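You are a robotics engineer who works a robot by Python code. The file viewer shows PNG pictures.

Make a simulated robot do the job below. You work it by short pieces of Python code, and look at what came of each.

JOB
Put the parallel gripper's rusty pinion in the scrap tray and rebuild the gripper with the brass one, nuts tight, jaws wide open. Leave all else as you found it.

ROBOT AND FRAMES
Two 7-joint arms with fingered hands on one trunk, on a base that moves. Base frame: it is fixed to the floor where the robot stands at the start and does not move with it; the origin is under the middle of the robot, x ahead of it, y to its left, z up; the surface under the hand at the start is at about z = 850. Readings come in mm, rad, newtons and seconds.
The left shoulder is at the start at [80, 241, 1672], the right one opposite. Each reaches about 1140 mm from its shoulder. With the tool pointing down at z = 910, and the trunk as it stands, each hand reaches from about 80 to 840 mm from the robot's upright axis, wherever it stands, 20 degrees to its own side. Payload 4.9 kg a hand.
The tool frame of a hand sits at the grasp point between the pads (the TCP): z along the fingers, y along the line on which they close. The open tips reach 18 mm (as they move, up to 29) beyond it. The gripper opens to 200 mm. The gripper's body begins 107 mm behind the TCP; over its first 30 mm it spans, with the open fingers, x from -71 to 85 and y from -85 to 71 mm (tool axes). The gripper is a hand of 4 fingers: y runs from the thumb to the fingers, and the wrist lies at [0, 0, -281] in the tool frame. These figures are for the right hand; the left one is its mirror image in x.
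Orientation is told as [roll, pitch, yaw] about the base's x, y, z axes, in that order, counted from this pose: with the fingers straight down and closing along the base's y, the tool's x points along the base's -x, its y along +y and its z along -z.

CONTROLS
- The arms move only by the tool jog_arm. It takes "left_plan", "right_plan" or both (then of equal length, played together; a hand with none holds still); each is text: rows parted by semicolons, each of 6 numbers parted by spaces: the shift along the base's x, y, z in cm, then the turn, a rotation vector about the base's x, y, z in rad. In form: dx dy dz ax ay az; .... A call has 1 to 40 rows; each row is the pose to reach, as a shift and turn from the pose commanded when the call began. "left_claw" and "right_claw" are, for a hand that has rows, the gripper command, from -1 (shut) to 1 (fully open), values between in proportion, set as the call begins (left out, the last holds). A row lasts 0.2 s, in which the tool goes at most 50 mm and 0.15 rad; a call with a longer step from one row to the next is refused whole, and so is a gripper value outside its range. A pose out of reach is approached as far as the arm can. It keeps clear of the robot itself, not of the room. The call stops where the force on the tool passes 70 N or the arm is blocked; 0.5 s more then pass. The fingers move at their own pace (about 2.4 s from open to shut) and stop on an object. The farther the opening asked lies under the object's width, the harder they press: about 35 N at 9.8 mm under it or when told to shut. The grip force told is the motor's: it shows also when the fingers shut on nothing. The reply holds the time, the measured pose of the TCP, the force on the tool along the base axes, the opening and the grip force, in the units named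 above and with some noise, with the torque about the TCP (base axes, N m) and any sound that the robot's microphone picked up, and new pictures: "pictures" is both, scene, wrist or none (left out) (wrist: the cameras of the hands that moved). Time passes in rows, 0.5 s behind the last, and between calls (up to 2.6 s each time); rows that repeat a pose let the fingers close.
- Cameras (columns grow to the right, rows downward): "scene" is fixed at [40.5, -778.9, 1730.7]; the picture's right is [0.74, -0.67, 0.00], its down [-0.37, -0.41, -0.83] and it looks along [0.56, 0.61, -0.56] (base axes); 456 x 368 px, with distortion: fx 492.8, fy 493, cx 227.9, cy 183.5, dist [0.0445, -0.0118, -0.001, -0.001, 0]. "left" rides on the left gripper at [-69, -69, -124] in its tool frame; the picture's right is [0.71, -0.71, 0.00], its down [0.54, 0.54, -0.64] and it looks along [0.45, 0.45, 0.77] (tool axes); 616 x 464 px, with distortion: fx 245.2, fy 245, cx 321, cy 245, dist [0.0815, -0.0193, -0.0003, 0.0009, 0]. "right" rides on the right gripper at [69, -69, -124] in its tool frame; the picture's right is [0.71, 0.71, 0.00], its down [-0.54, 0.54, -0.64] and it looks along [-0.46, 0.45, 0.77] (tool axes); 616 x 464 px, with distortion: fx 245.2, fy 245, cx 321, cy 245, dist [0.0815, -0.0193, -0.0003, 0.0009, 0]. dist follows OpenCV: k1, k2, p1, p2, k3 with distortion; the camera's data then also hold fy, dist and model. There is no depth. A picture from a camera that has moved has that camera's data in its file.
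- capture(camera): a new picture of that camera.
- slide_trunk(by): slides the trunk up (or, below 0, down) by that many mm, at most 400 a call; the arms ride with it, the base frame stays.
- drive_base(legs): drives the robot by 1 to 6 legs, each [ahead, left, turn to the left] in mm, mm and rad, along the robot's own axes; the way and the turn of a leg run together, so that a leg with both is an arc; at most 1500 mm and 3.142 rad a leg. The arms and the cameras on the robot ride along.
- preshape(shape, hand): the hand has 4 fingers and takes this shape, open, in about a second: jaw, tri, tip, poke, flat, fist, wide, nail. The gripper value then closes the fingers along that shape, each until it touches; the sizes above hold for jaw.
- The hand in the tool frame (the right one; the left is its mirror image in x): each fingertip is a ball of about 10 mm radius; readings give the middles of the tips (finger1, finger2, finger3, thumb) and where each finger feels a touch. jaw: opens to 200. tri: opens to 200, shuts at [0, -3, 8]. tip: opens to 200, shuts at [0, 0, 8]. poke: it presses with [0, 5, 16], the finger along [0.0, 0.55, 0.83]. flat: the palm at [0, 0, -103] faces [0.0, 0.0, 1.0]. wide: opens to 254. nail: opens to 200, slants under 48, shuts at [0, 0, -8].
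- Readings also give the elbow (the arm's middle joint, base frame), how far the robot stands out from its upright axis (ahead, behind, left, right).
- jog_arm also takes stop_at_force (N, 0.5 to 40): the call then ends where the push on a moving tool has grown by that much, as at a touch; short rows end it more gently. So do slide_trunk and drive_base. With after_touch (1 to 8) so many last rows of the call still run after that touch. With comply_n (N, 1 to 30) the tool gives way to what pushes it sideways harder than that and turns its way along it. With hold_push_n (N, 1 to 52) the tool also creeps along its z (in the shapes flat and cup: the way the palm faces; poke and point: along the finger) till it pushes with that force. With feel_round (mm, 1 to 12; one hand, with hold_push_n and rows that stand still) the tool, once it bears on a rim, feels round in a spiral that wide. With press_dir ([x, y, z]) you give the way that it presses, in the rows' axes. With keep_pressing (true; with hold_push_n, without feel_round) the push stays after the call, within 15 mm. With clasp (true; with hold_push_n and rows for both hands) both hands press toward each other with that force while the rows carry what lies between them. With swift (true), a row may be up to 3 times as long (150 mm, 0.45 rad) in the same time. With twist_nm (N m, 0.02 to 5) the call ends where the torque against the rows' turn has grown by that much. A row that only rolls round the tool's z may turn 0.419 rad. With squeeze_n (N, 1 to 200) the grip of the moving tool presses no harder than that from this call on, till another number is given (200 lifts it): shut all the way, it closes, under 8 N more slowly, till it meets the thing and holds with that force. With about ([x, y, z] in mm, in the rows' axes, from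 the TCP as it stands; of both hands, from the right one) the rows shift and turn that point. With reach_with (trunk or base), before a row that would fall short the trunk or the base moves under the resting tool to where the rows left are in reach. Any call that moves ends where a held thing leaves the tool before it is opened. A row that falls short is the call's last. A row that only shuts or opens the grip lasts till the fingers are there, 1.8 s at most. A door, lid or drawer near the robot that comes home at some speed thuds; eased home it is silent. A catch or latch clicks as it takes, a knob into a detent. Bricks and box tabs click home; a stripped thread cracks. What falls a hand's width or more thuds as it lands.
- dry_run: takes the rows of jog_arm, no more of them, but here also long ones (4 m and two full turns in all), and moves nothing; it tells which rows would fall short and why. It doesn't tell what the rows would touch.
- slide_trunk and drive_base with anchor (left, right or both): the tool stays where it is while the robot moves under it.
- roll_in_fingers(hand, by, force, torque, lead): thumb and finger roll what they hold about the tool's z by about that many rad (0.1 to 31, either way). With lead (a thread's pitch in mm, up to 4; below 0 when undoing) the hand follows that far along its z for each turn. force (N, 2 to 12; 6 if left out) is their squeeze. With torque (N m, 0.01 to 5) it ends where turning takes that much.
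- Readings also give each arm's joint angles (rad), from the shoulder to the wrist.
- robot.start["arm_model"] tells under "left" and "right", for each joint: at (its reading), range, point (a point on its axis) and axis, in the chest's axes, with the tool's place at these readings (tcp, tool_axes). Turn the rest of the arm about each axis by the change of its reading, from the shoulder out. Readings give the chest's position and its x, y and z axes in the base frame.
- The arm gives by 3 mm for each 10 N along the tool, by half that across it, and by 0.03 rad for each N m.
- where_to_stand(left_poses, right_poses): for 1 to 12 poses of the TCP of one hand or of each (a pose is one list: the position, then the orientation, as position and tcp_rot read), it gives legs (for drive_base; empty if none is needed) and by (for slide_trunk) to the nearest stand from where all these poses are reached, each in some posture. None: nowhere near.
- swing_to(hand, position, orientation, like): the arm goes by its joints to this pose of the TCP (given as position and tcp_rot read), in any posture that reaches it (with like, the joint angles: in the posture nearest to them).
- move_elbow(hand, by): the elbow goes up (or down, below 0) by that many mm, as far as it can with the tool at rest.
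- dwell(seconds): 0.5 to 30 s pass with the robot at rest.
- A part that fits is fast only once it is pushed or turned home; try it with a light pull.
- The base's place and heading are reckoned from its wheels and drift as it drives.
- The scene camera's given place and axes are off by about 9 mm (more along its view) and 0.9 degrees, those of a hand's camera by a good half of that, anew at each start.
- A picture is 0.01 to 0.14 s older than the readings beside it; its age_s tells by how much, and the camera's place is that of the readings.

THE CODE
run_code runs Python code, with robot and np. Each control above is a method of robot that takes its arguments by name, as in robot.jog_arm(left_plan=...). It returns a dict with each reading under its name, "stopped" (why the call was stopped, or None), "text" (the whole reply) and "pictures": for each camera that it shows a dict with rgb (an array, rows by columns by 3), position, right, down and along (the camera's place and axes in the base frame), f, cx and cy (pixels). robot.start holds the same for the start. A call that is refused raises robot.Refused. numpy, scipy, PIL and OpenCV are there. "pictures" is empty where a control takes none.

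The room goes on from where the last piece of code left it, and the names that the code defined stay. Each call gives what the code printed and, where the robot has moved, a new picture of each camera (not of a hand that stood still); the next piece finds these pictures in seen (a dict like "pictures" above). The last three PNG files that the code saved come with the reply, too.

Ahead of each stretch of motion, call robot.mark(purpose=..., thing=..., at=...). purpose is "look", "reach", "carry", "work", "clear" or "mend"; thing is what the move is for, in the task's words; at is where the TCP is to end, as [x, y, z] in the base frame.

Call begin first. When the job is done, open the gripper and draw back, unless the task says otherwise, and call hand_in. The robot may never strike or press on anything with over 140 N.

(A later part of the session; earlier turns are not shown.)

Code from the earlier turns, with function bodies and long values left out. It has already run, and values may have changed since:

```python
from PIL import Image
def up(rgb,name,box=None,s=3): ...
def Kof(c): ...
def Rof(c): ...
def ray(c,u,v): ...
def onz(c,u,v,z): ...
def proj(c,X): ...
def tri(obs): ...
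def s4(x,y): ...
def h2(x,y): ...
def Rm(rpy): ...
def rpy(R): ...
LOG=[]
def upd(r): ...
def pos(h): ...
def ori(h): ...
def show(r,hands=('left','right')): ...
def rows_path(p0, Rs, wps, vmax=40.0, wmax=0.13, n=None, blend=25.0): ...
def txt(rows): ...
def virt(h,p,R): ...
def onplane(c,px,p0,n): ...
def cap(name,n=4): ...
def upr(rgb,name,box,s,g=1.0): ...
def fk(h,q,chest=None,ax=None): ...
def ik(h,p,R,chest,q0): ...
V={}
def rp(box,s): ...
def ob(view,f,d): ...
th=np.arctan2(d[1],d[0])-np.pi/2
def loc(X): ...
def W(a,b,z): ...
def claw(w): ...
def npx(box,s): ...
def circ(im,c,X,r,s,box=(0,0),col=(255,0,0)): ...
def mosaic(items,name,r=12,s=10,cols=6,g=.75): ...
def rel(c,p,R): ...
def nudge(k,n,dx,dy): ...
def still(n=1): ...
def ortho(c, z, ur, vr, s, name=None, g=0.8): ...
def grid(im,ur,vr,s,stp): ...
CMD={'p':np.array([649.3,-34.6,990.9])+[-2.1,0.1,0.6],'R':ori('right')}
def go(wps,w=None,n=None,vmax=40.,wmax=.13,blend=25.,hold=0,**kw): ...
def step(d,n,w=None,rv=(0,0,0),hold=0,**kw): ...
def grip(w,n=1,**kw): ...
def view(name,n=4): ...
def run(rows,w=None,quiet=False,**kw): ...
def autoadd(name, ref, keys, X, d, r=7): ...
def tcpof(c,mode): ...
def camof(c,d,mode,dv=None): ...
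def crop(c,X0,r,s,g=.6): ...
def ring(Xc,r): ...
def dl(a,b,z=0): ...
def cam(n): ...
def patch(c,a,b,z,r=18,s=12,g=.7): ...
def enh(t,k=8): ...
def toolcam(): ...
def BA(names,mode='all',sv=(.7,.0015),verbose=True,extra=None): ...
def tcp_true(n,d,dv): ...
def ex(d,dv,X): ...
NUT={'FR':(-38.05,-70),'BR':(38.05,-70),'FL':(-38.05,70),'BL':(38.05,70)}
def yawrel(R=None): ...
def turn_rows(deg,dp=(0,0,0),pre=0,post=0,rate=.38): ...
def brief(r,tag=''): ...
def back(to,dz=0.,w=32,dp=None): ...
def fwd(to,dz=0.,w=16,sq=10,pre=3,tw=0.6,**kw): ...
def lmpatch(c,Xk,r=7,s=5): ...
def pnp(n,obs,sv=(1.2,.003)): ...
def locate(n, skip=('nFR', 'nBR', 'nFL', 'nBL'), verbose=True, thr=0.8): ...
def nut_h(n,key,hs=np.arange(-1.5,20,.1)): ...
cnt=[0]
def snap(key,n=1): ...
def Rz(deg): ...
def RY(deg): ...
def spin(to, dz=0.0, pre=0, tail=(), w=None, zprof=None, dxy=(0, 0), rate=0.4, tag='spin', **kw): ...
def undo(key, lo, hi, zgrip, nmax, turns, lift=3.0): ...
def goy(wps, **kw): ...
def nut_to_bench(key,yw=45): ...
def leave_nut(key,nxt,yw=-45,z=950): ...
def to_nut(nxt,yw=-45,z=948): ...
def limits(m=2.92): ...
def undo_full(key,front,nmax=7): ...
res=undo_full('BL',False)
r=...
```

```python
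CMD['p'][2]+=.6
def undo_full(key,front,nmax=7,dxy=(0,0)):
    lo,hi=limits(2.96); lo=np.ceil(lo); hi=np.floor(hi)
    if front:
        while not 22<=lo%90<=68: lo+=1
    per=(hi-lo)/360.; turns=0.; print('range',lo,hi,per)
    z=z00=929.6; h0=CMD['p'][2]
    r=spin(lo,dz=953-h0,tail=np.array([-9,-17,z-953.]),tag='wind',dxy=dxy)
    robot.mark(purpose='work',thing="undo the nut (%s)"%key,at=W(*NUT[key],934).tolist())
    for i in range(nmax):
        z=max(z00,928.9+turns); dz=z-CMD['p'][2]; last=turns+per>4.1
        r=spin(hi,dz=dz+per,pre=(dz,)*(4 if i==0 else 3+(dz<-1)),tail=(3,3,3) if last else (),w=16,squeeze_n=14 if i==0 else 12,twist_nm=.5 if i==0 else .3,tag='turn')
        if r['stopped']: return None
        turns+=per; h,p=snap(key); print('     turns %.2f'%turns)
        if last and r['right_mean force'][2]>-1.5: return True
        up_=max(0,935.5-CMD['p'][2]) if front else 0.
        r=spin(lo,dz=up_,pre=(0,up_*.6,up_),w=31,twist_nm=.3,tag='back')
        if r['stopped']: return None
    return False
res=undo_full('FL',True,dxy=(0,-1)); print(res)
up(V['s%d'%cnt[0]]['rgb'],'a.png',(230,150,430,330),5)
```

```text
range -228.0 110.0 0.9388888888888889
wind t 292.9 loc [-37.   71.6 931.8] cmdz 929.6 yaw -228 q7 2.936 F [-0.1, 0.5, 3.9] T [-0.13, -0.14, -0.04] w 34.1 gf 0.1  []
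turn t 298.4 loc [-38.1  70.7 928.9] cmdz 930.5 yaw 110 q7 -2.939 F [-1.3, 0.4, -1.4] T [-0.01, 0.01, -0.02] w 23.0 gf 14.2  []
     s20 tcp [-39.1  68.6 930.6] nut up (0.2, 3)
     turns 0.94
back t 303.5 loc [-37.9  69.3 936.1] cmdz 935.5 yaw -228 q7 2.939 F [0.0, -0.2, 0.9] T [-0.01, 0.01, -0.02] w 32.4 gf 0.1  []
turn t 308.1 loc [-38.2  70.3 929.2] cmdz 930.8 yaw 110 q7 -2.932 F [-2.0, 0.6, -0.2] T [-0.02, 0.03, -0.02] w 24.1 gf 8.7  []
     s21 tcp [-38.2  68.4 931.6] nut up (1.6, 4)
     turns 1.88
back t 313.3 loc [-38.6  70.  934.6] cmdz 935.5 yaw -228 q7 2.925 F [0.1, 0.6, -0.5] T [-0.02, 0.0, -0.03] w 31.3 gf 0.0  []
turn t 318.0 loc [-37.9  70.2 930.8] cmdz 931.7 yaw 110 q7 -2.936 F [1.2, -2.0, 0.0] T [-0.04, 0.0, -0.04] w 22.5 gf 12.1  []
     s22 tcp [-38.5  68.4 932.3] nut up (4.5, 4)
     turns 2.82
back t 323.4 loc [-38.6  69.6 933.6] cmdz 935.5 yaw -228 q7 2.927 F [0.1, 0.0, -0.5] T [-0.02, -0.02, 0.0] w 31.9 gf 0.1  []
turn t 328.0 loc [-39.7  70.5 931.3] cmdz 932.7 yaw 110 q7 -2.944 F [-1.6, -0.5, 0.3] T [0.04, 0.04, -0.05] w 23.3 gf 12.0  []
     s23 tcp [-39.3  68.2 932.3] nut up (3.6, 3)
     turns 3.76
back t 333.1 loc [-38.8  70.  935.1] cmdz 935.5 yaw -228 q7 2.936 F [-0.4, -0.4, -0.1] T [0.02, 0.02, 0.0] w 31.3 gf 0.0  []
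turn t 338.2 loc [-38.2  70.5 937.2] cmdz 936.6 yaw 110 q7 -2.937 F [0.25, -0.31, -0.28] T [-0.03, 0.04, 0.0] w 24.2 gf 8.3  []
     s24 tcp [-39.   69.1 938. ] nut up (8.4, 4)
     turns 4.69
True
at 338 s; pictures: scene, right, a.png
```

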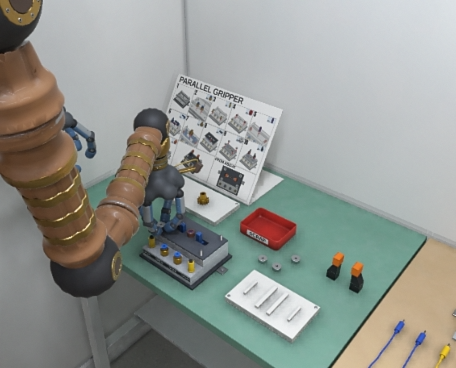

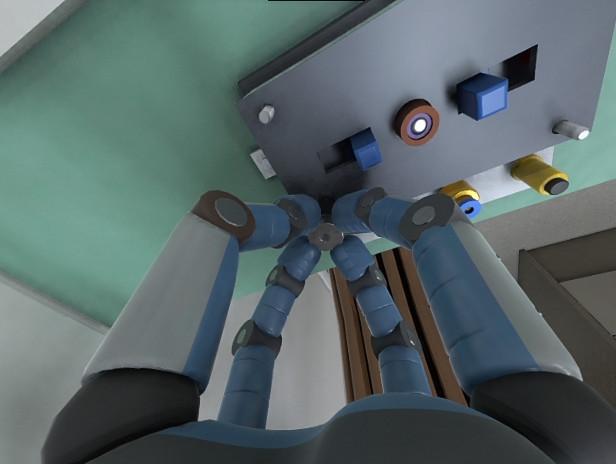

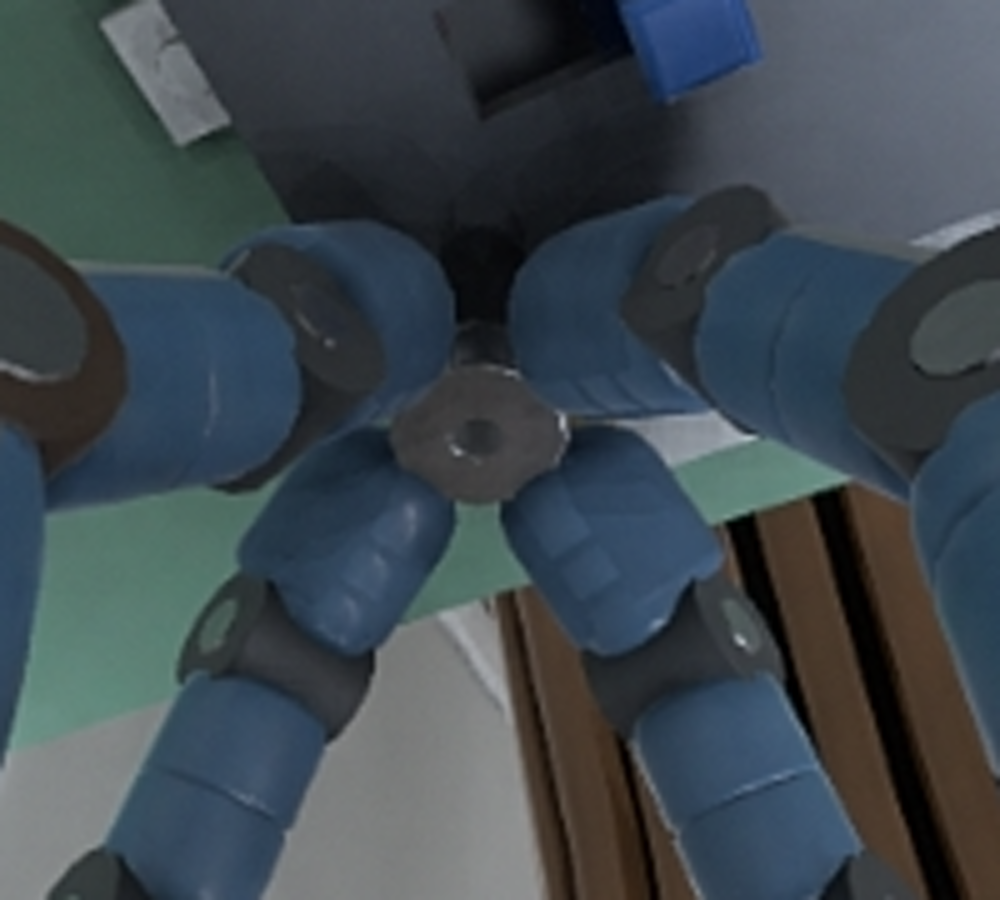

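```python
r=nut_to_bench('FL')
if r['stopped']:
    r=leave_nut('FL',None); e1=pos('right')[2]-CMD['p'][2]; e1b=tcpof(V['leftFL'],'cam')[0][2]-CMD['p'][2]
    CMD['p'][2]+=(e1+e1b)/2; print('z resync',e1,e1b)
    up(V['leftFL']['rgb'],'a.png',(200,120,460,320),4)
L6=cap('left',6); upr(L6['rgb'],'b.png',(0,10,190,240),6,.7)
```

```text
carry t 342.1 loc [  92.1 -256.1  875.9] yaw 45 F [0.6, -0.5, -0.4] T [0.01, 0.03, 0.02] w 24.3 gf 8.1 spare 18.6 -18.9 touch [[11.3, -1.2, 5.9], [-0.8, 11.0, 7.2], [-11.9, 0.7, 6.9], [1.0, -11.5, 7.2]]  []
down t 343.8 loc [  91.5 -255.7  868.5] yaw 45 F [0.2, 0.4, 0.1] T [-0.02, -0.02, 0.03] w 23.9 gf 9.6 spare 19.5 -18.9 touch [[11.1, -1.8, 6.3], [-0.4, 11.7, 7.3], [-11.6, 2.0, 7.4], [0.9, -11.5, 7.2]] STOP stopped in row 6 (right hand): the force on the tool changed by as muc []
up t 346.1 loc [  92.2 -254.1  899.4] yaw 45 F [-0.5, -0.4, -0.6] T [0.02, -0.01, -0.01] w 33.3 gf 0.1 spare 25.9 -26.4 touch None  []
z resync -1.126315789473665 -1.221327619929525
at 346 s; pictures: scene, right, a.png, b.png
```

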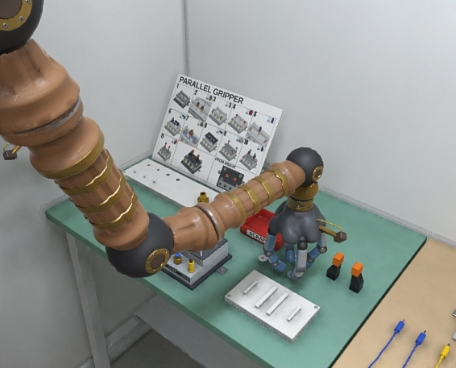

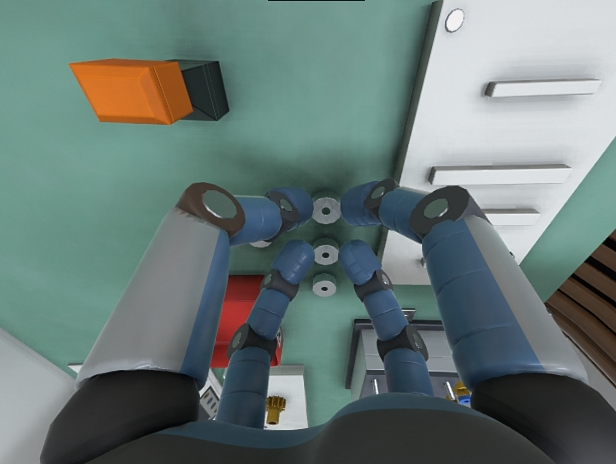

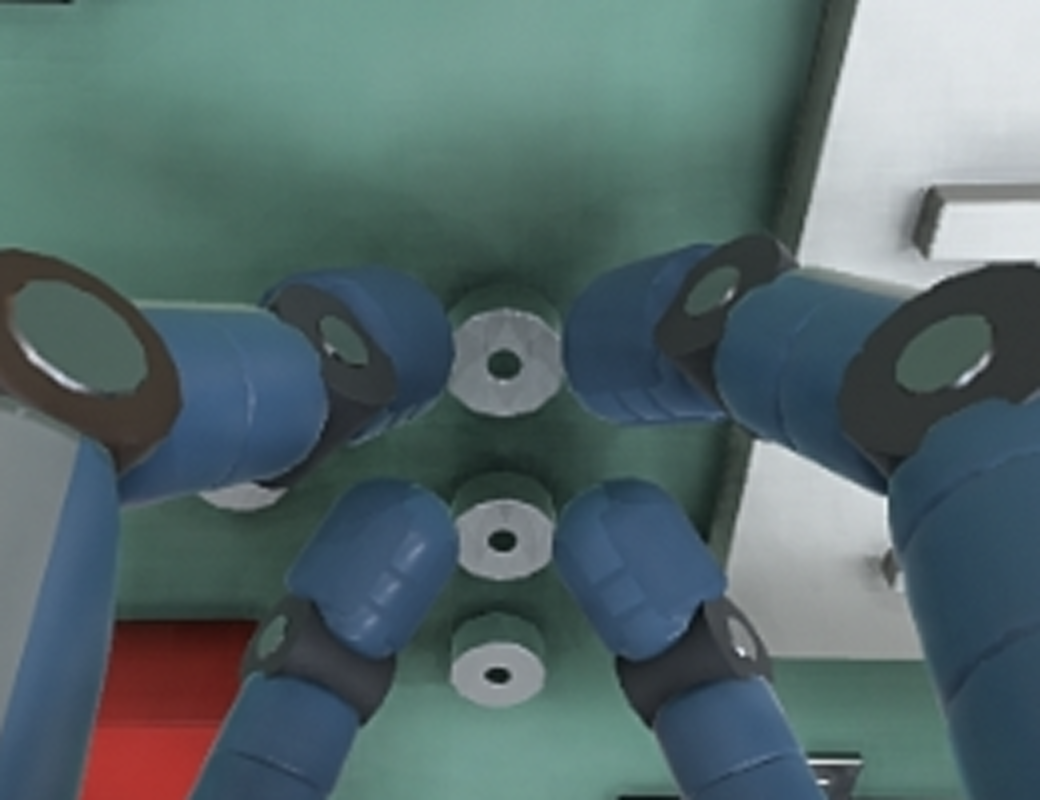

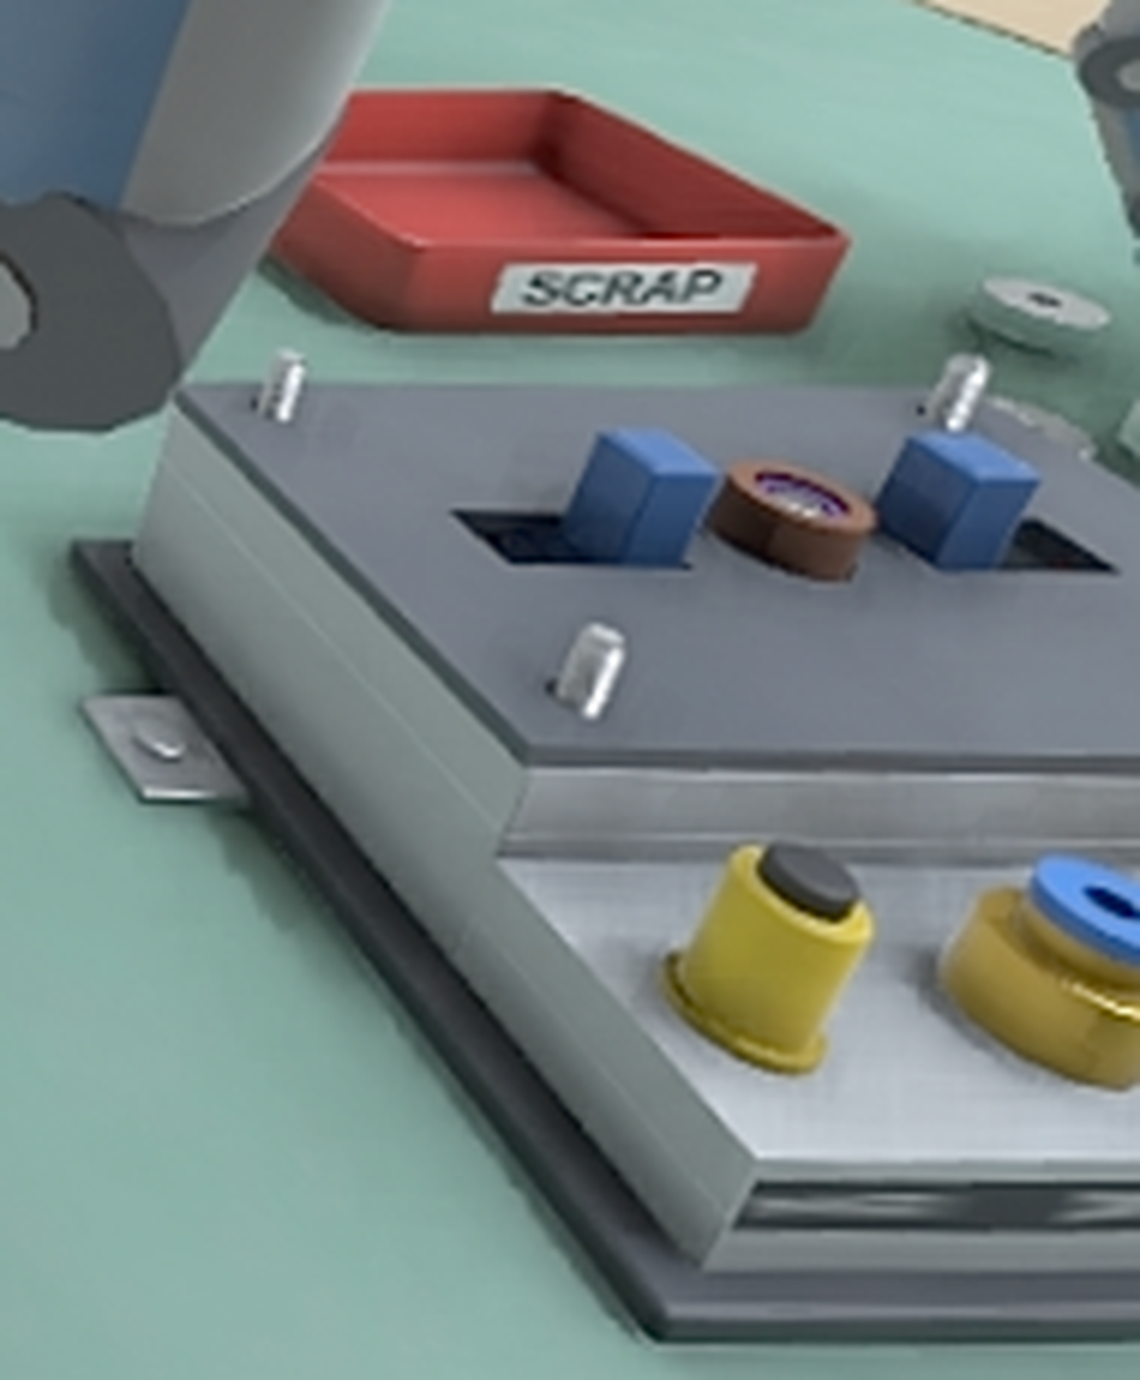

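```python
ur,vr=(-100,60),(-100,100)
Image.fromarray(np.vstack([grid(ortho(cam(n),910.5,ur,vr,5,g=.6),ur,vr,5,10) for n in ('h1','h2')])).save('a.png')
up(V['leftFL']['rgb'],'b.png',(380,0,616,300),4)
up(V['h1']['rgb'],'c.png',(0,0,240,200),5)
```

```text
at 346 s; pictures: a.png, b.png, c.png
```

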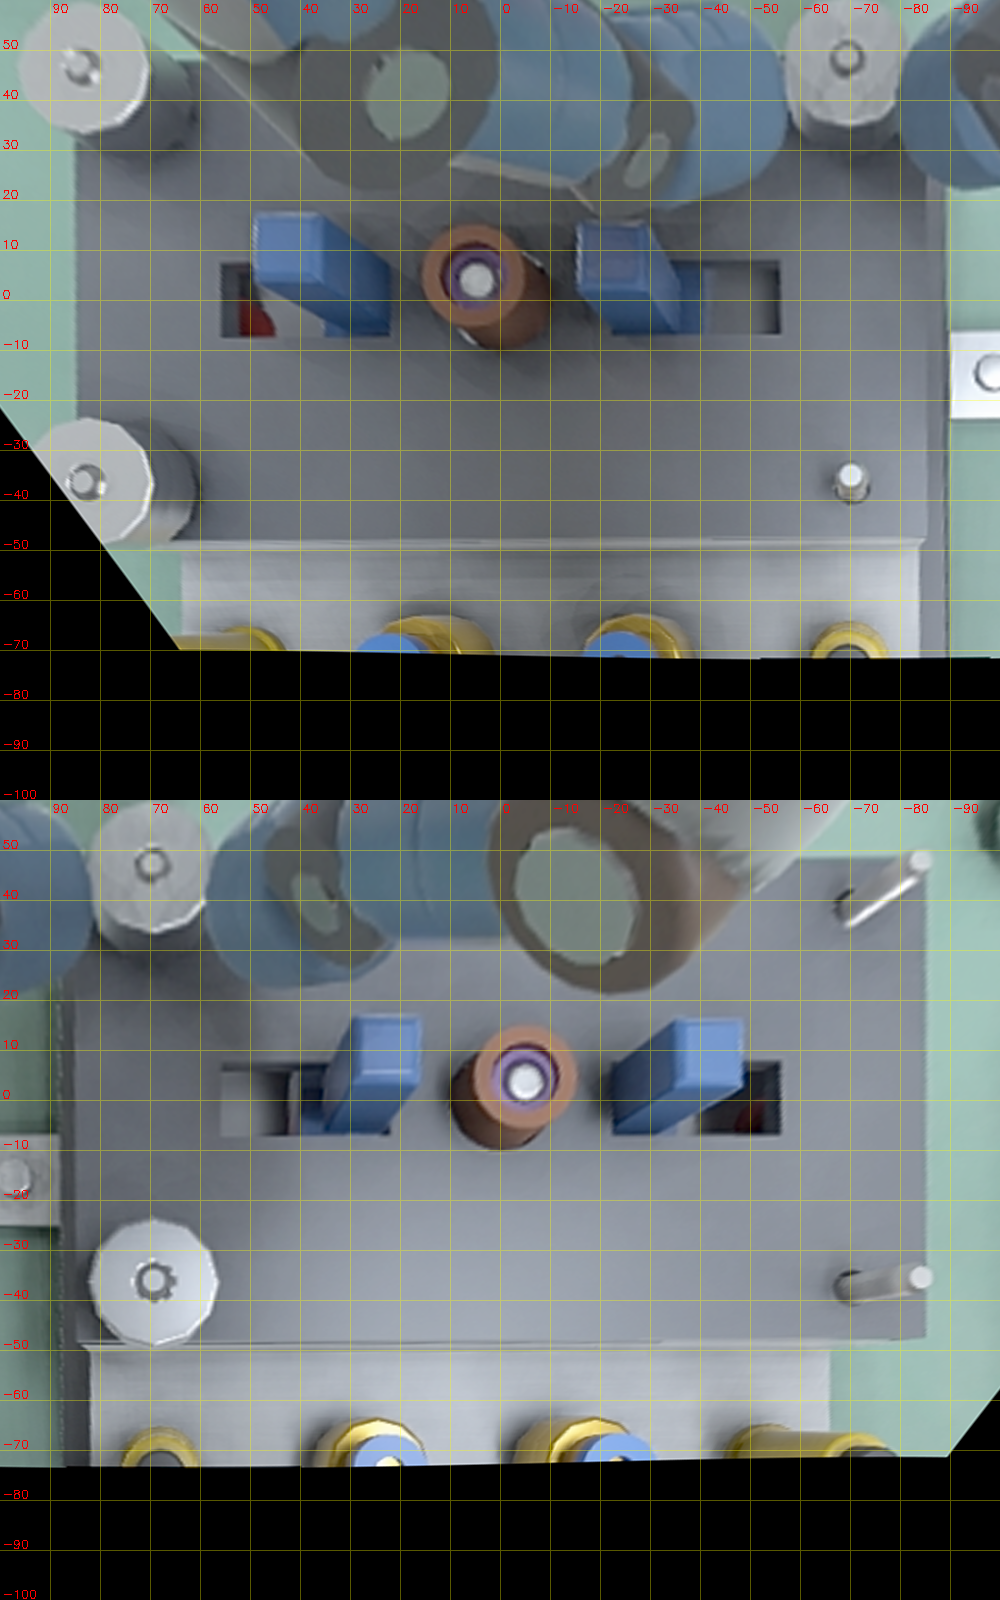

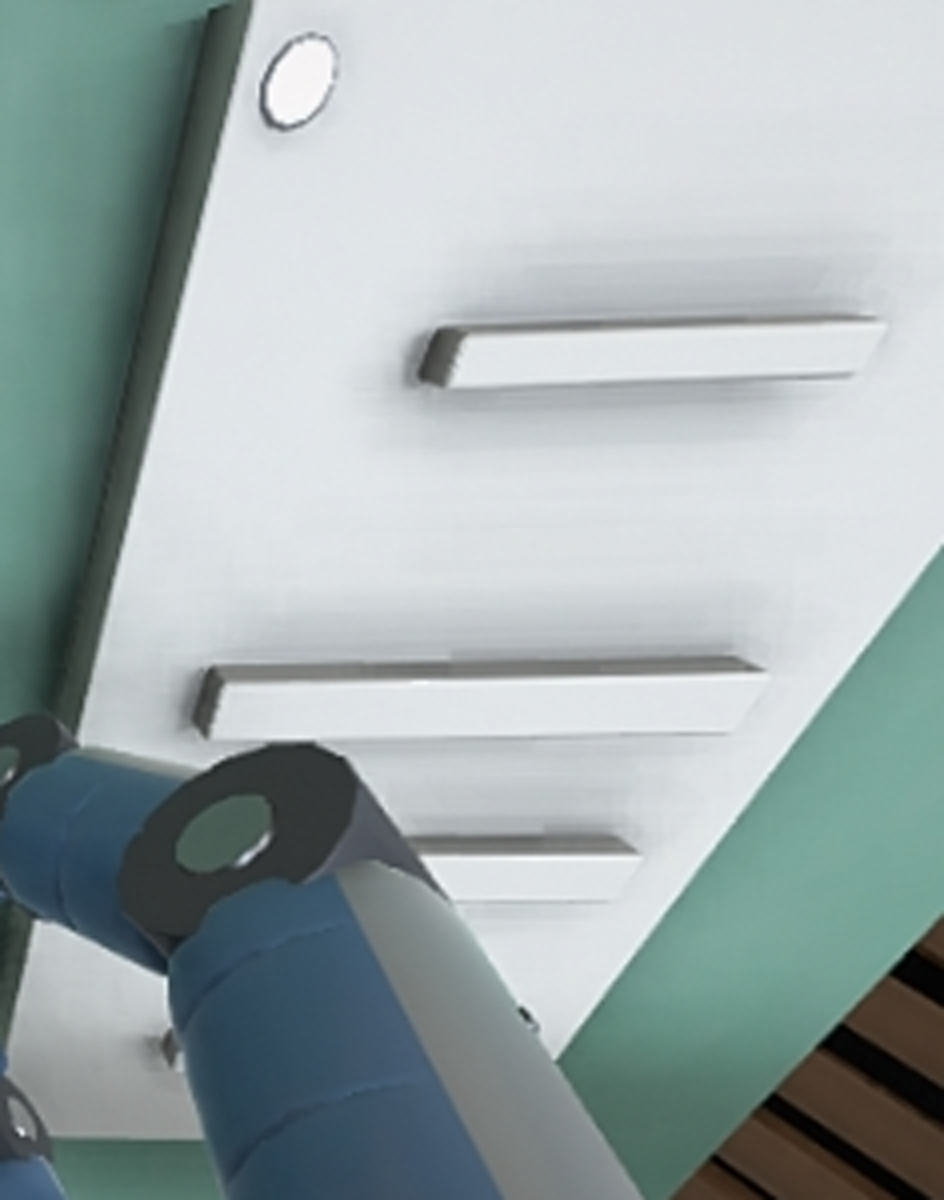

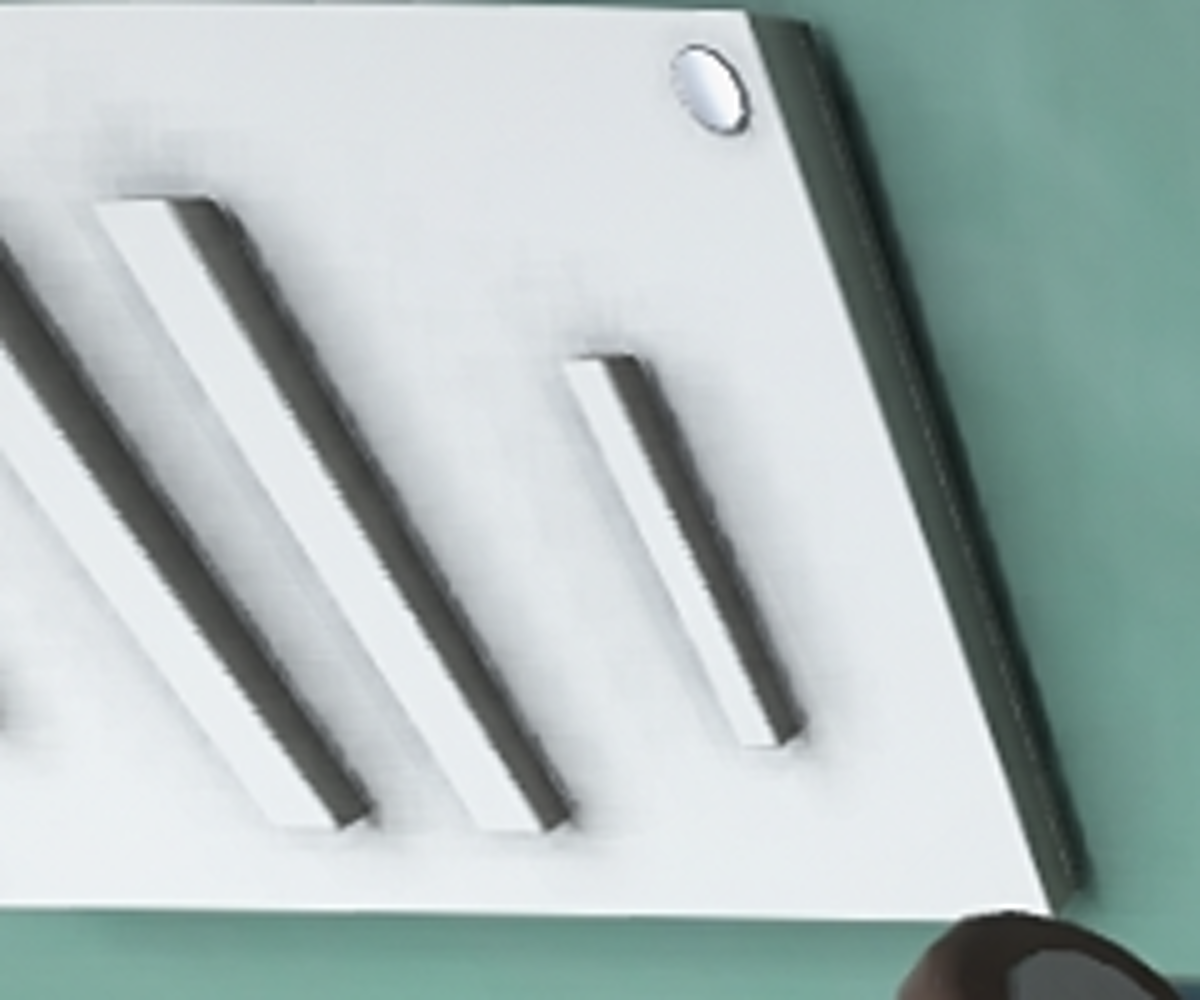

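```python
fh=npx((0,0,240,200),5); ff=npx((380,0,616,300),4); ch=cam('h1'); cf=cam('leftFL')
def height(c,pb,pt,zb):
    B=onz(c,*pb,zb); d=ray(c,*pt); o=c['position']; t=((B-o)[:2]@d[:2])/(d[:2]@d[:2]); return loc(B),(o+d*t)[2]-zb
print('plate',height(ch,fh(1083,888),fh(1052,917),850),height(ch,fh(808,22),fh(745,11),850))
for pb,pt in (((572,812),(544,832)),((372,811),(338,827)),((803,730),(781,746)),((212,199),(167,199)),((635,356),(603,359))): print(height(ch,fh(*pb),fh(*pt),866))
for pb,pt in (((737,657),(767,672)),((620,837),(641,855)),((420,378),(447,389))): print(height(cf,ff(*pb),ff(*pt),866))
print(loc(onz(ch,*fh(1052,917),866)),loc(onz(ch,*fh(745,11),866)),loc(onz(cf,*ff(300,80),867)))
for p in ((544,832),(482,830),(338,827),(275,826),(167,199),(98,202)): print(loc(onz(ch,*fh(*p),874)))
```

```text
plate (array([  45.6, -175.3,  850. ]), np.float64(14.28436610886365)) (array([ -71.4, -176.3,  850. ]), np.float64(15.55705374049785))
(array([  26.6, -250.2,  866. ]), np.float64(7.769059209246052))
(array([  27.5, -282.8,  866. ]), np.float64(7.140477594041158))
(array([  11.6, -205.8,  866. ]), np.float64(7.298551190678381))
(array([ -52.5, -251.5,  866. ]), np.float64(6.552197858277964))
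(array([ -37.6, -206.7,  866. ]), np.float64(6.789311021252729))
(array([ -55.9, -290.2,  866. ]), np.float64(5.9746915860309855))
(array([ -56.7, -257.6,  866. ]), np.float64(5.716617070940856))
(array([   8.7, -329. ,  866. ]), np.float64(7.155052082480779))
[  43.9 -175.3  866. ] [ -71.5 -176.1  866. ] [  35.7 -358.1  867. ]
[  26.8 -249.9  874. ]
[  26.8 -259.5  874. ]
[  27. -282.  874.]
[  27.1 -291.8  874. ]
[ -52.7 -250.3  874. ]
[ -52.3 -258.9  874. ]
at 346 s; pictures: none, as the robot has not moved
```

```python
robot.mark(purpose='reach',thing="the gripper's cover",at=W(0,0,916).tolist())
l=loc(CMD['p'])
r=goy([(l[0]-10,l[1]+15,965,30),(0,0,975,-90),(0,0,917,-90)],w=200,blend=22,wmax=.14)
c=view('k1'); locate('k1'); up(c['rgb'],'a.png',None,2)
```

```text
t 350.5 stopped: None
  right p [639.4, 11.2, 917.5] rot [-0.002, -0.003, -1.425] F [-0.1, -0.5, 0.6] T [-0.03, -0.01, 0.03] w 199.4 gf 0.1
  | right joints allow a turn about the tool's z of: [2.618, -3.316]
  loc [ -0.2   1.1 917.5] cmd [ -0.  -0. 917.] tips [[109.1, 0.0, 8.4], [-0.3, 110.0, 7.4], [-109.4, -0.8, 8.1], [0.0, -109.3, 8.0]] meanF None
k1 true tcp [ -0.4   1.6 918. ] read [ -0.2   1.1 917.5] rpy [-0.0028, -0.0072] {'hub': 0.38, 'fitL': 0.77, 'wpFR': 0.15, 'tabL': 0.18, 'chBR': 0.44, 'slotRf': 0.74, 'slotRb': 3.03}
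at 350 s; pictures: scene, right, a.png
```

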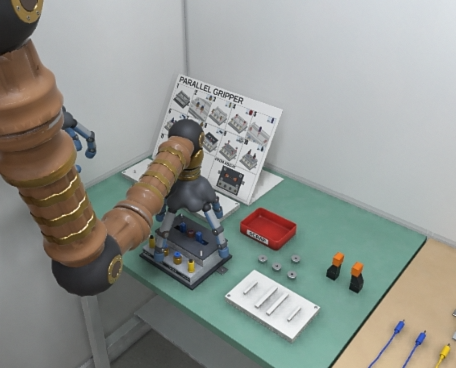

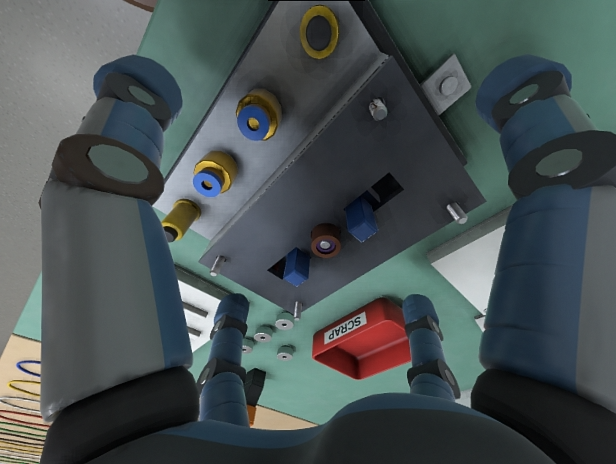

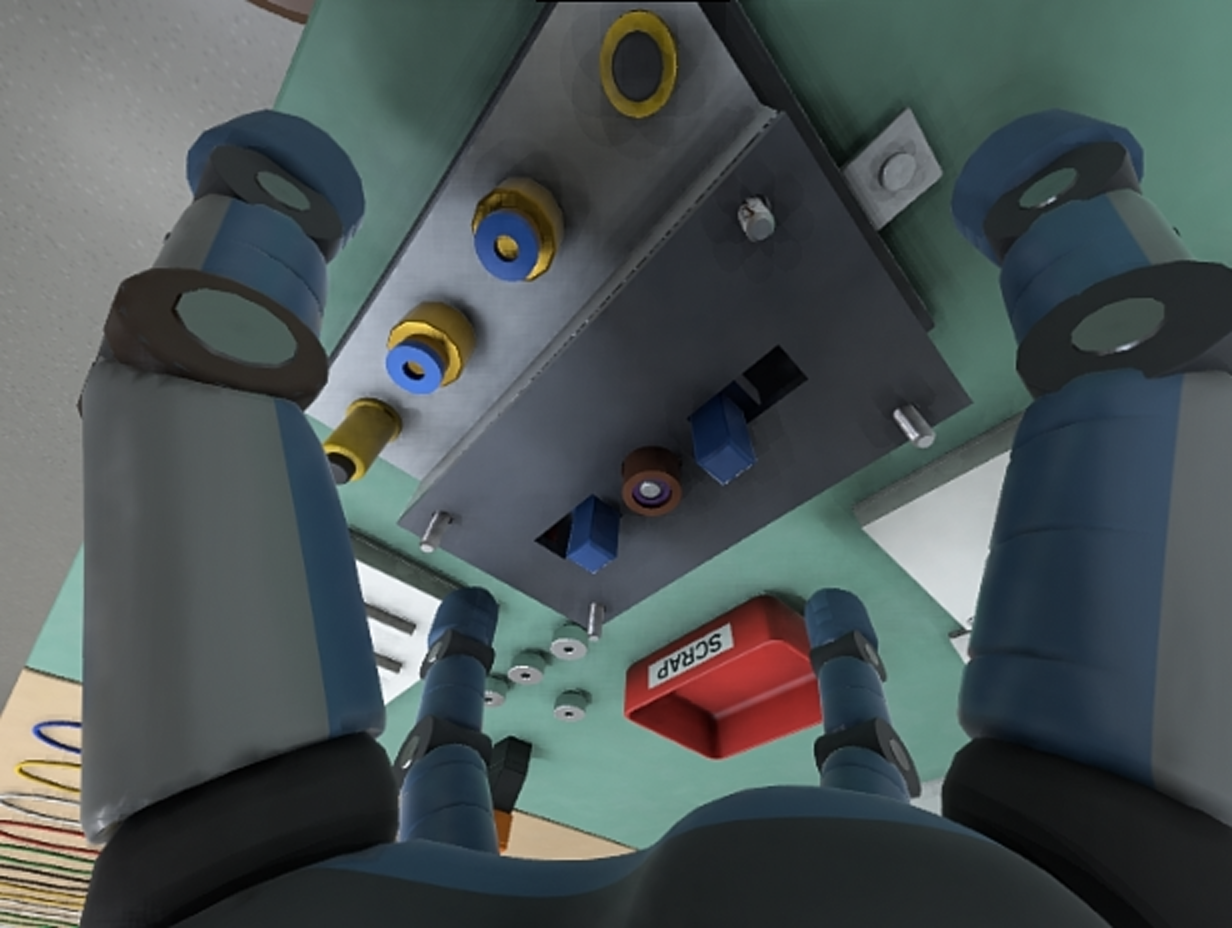

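```python
tl=np.array([[l['t'],*np.cross([0,0,-1],Rm(l['right_tcp_rot'])[:,2])[:2],l['right_tcp_rot'][2]] for l in LOG if l['t']>137])
print(np.round(tl[:,1:3].mean(0),4),np.round(tl[:,1:3].std(0),4))
with np.printoptions(precision=4): print(tl[:,1:3].mean(0),tl[-5:])
m=tl[:,1:3].mean(0); corr=-(m+tl[-1,1:3])/2
rows=[np.r_[dl(.2,-1.4,-1.6),corr,0]]*10
r=run(rows,w=0,squeeze_n=14)
RB=Rm([0,0,th]); CMD['R']=RY(-90); CMD['p']=W(0,0,916.2)
c=view('k2'); locate('k2'); up(c['rgb'],'a.png',None,2)
```

```text
[-0. -0.] [0. 0.]
[-0.0047 -0.0014] [[338.2     -0.0049  -0.0015   2.07  ]
 [342.1     -0.002    0.004    0.935 ]
 [343.8     -0.002    0.004    0.935 ]
 [346.1     -0.0024   0.0018   0.935 ]
 [350.5     -0.0033   0.0015  -1.425 ]]
t 353.0 stopped: None
  right p [639.5, 10.7, 916.9] rot [0.003, 0.0, -1.425] F [0.3, 0.5, 0.3] T [0.0, 0.02, -0.02] w 160.7 gf 0.1
  | right joints allow a turn about the tool's z of: [2.618, -3.316]
  loc [ -0.2   0.6 916.9] cmd [  0.2  -1.4 915.4] tips [[94.8, -0.3, 8.1], [0.0, 79.9, 8.1], [-93.6, 0.7, 8.9], [0.2, -87.0, 9.0]] meanF [-0.1, 0.03, -0.13]
k2 true tcp [  0.1  -0.5 916.4] read [ -0.2   0.6 916.9] rpy [0.0008, -0.0023] {'hub': 0.3, 'fitL': 0.5, 'wpFR': 0.28, 'silR': 0.13, 'tabL': 0.3, 'chBR': 0.12, 'slotRf': 0.46, 'slotRb': 3.15}
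at 355 s; pictures: scene, right, a.png
```

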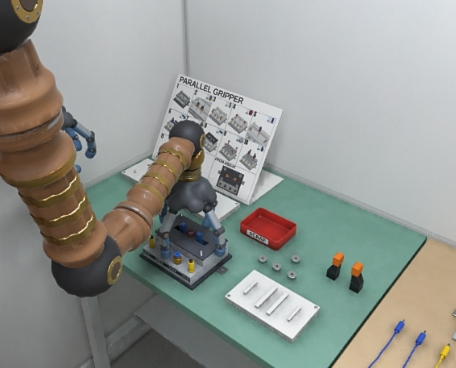

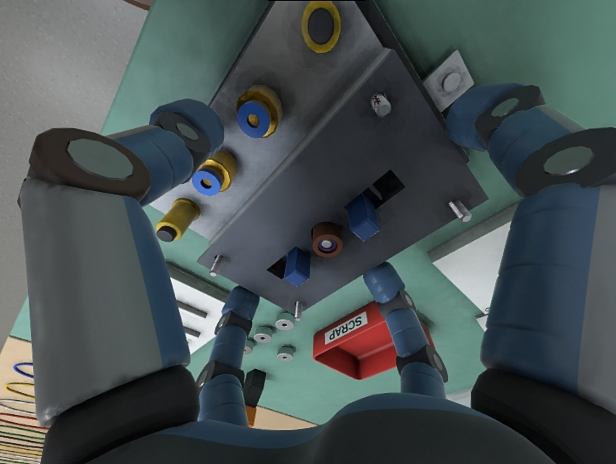

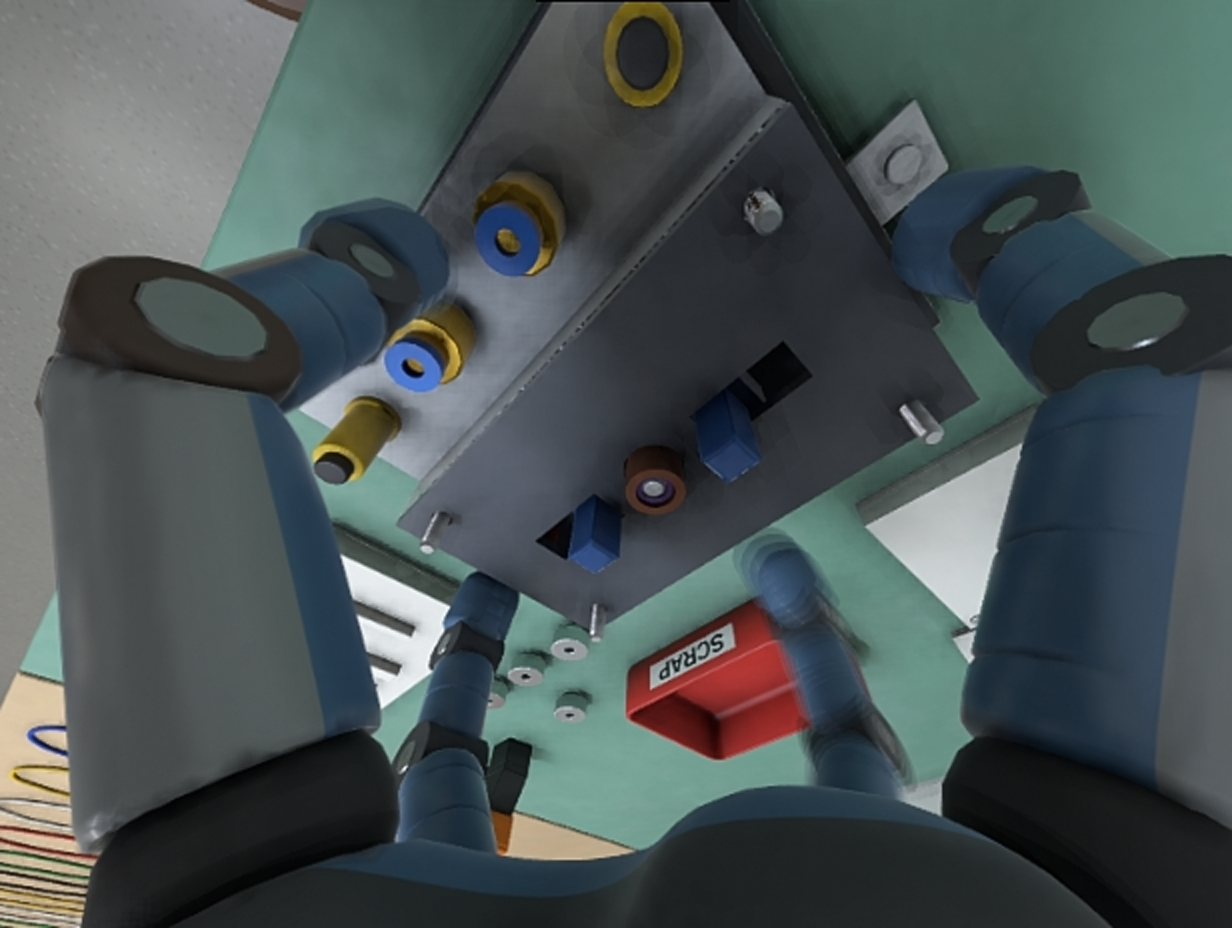

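```python
r=upd(robot.dwell(seconds=1.0)); show(r,['right']); print(r['right_fingertips'])
c=view('k3',2); up(c['rgb'],'a.png',None,2)
```

```text
t 357.7 stopped: None
  right p [641.9, 10.5, 917.3] rot [0.004, 0.0, -1.425] F [6.3, 0.4, -1.1] T [0.01, 0.0, 0.02] w 129.7 gf 14.5
  | right_touch: [[85.1, -1.3, 9.0], [0.2, 44.9, 8.5], [-84.7, -2.6, 9.0], -]
[[91.5, -2.0, 8.8], [0.0, 50.8, 8.2], [-91.4, -1.7, 9.4], [-0.2, -69.1, 8.7]]
at 359 s; pictures: scene, right, a.png
```

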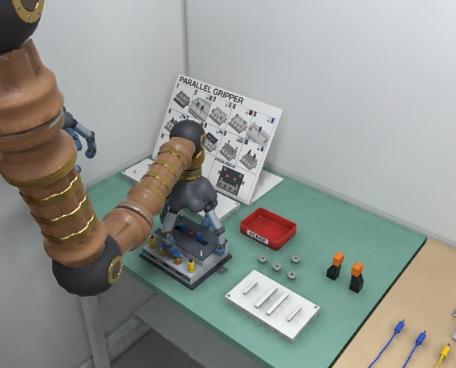

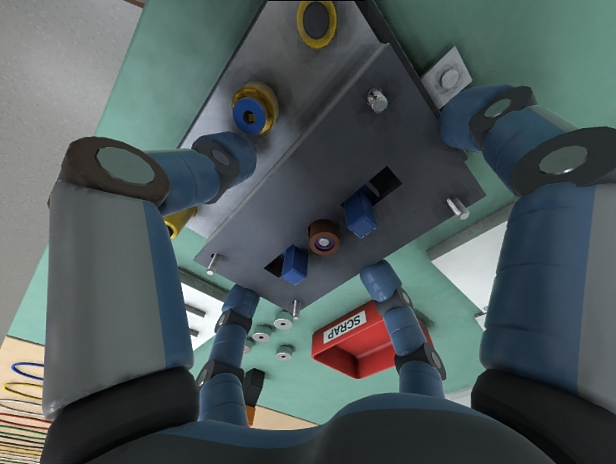

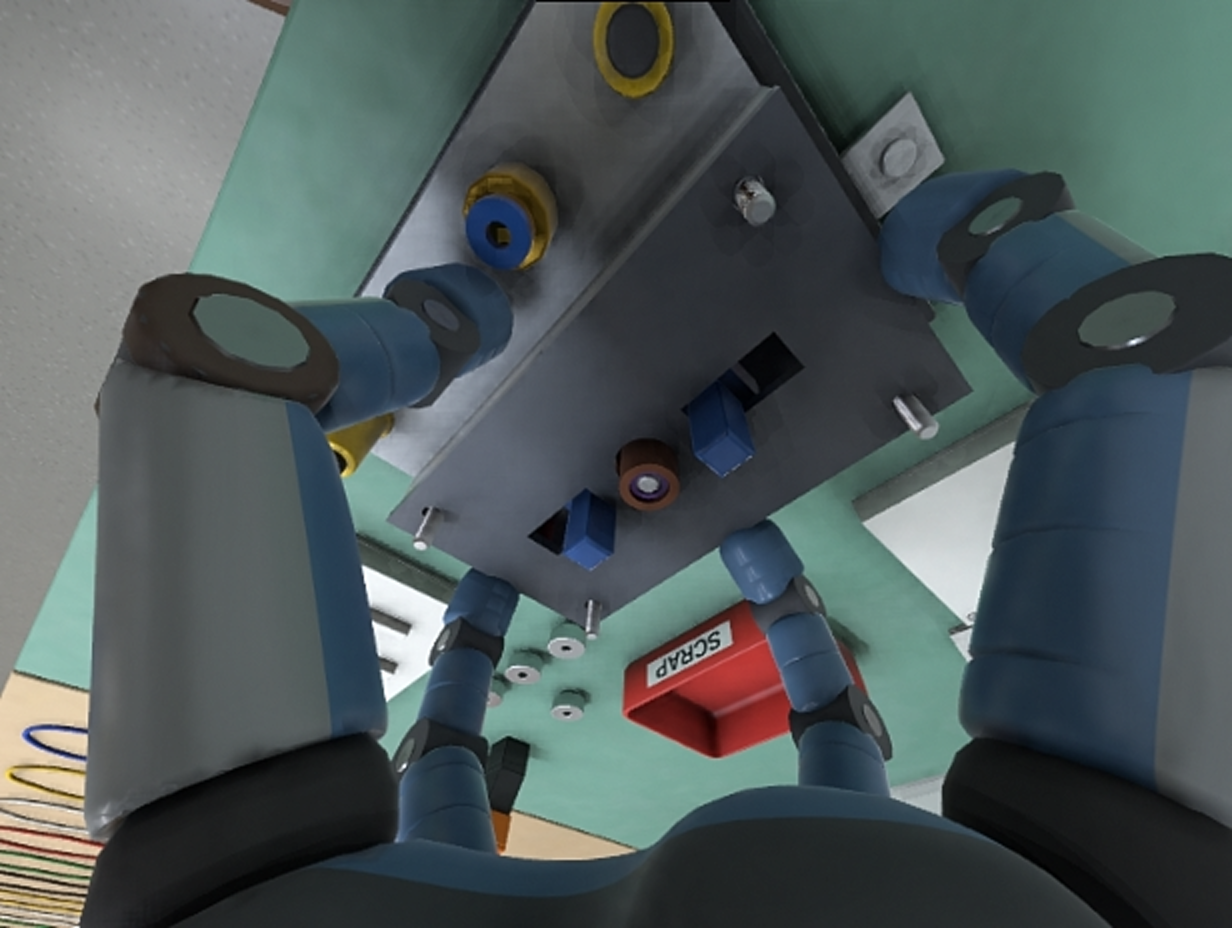

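```python
r=upd(robot.dwell(seconds=1.0)); show(r,['right']); print(r['right_fingertips'])
c=view('k4',2); up(c['rgb'],'a.png',None,2)
```

```text
t 361.8 stopped: None
  right p [641.9, 10.5, 917.3] rot [0.004, 0.0, -1.425] F [8.2, 1.4, -0.5] T [0.03, 0.0, -0.05] w 129.7 gf 14.0
  | right_touch: [[85.0, -1.8, 9.6], [-0.6, 45.0, 8.0], [-85.3, -2.3, 8.8], -]
[[91.5, -2.0, 8.8], [0.0, 50.8, 8.2], [-91.4, -1.7, 9.4], [-0.2, -69.1, 8.7]]
at 363 s; pictures: scene, a.png
```

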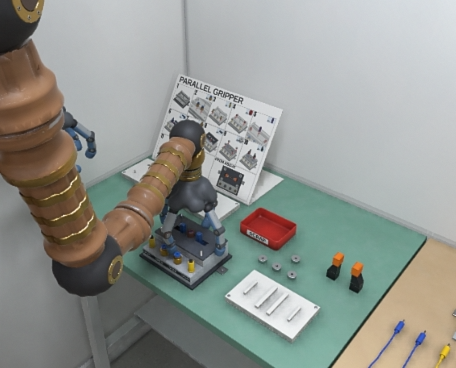

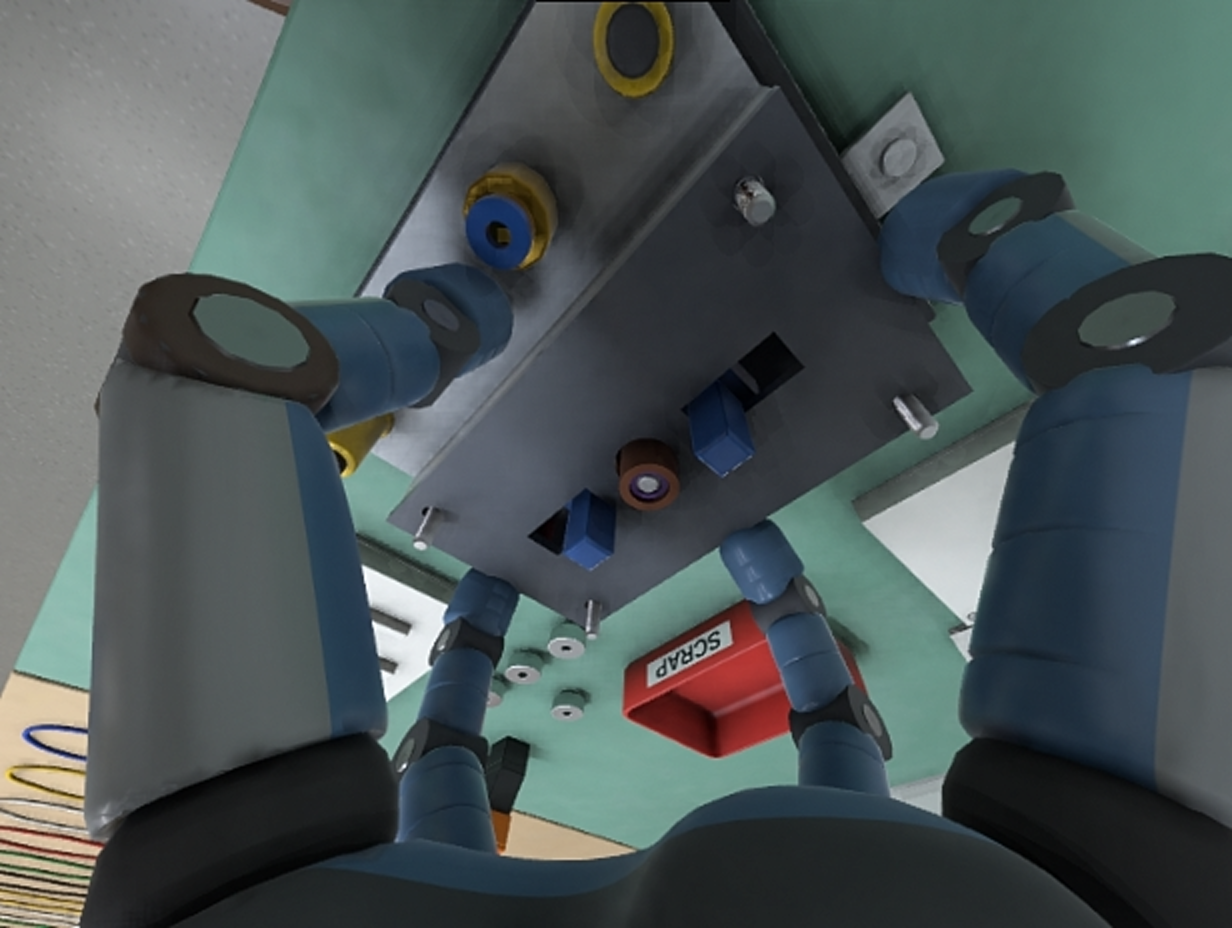

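```python
robot.mark(purpose='mend',thing="the grip on the cover",at=W(0,0,916).tolist())
r=grip(0,n=5,squeeze_n=22)
```

```text
t 364.4 stopped: None
  right p [643.4, 11.2, 916.6] rot [0.004, -0.001, -1.426] F [10.0, 0.5, 0.7] T [0.01, 0.06, -0.01] w 122.4 gf 22.3
  | right_touch: [[85.0, -3.3, 9.2], [0.6, 42.2, 7.1], [-85.7, -2.2, 8.9], [0.0, -52.9, 6.9]]
  | right joints allow a turn about the tool's z of: [2.618, -3.316]
  loc [  3.8   0.5 916.6] cmd [  0.    0.  916.2] tips [[92.0, -2.8, 9.3], [0.6, 49.5, 7.4], [-91.2, -2.3, 8.8], [0.1, -61.3, 7.3]] meanF [8.41, 1.3, -0.59]
at 364 s; pictures: scene, right
```

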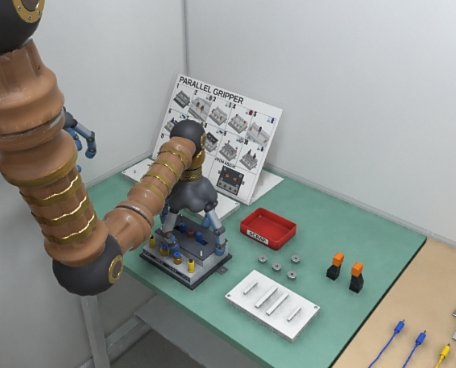

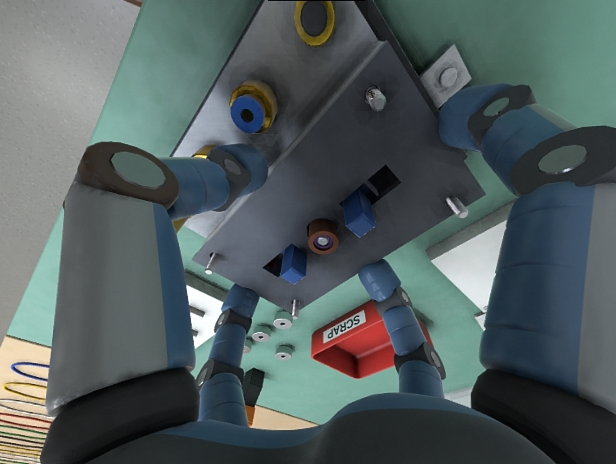

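```python
r=step(dl(5,0,0),1,hold=2)
c=view('k5',2); locate('k5')
```

```text
t 365.1 stopped: None
  right p [646.4, 10.8, 917.4] rot [0.0, 0.0, -1.423] F [1.8, 0.8, 2.2] T [-0.03, 0.09, 0.0] w 123.1 gf 22.3
  | right_touch: [[85.2, -4.3, 9.1], [0.4, 41.8, 7.2], [-84.9, -4.1, 8.9], [-0.2, -54.9, 7.5]]
  | right joints allow a turn about the tool's z of: [2.618, -3.316]
  loc [  6.7  -0.3 917.4] cmd [  5.   -0.  916.2] tips [[91.8, -4.0, 7.8], [0.1, 46.8, 7.8], [-91.4, -4.1, 8.7], [0.4, -62.6, 7.9]] meanF [2.32, 0.45, 0.94]
k5 true tcp [  5.9  -0.1 916.8] read [  6.7  -0.3 917.4] rpy [-0.0032, -0.0057] {'hub': 0.17, 'fitL': 0.5, 'wpFR': 0.29, 'tabL': 0.32, 'chBR': 0.19, 'slotLf': 1.79, 'slotRf': 0.6}
at 365 s; pictures: scene
```

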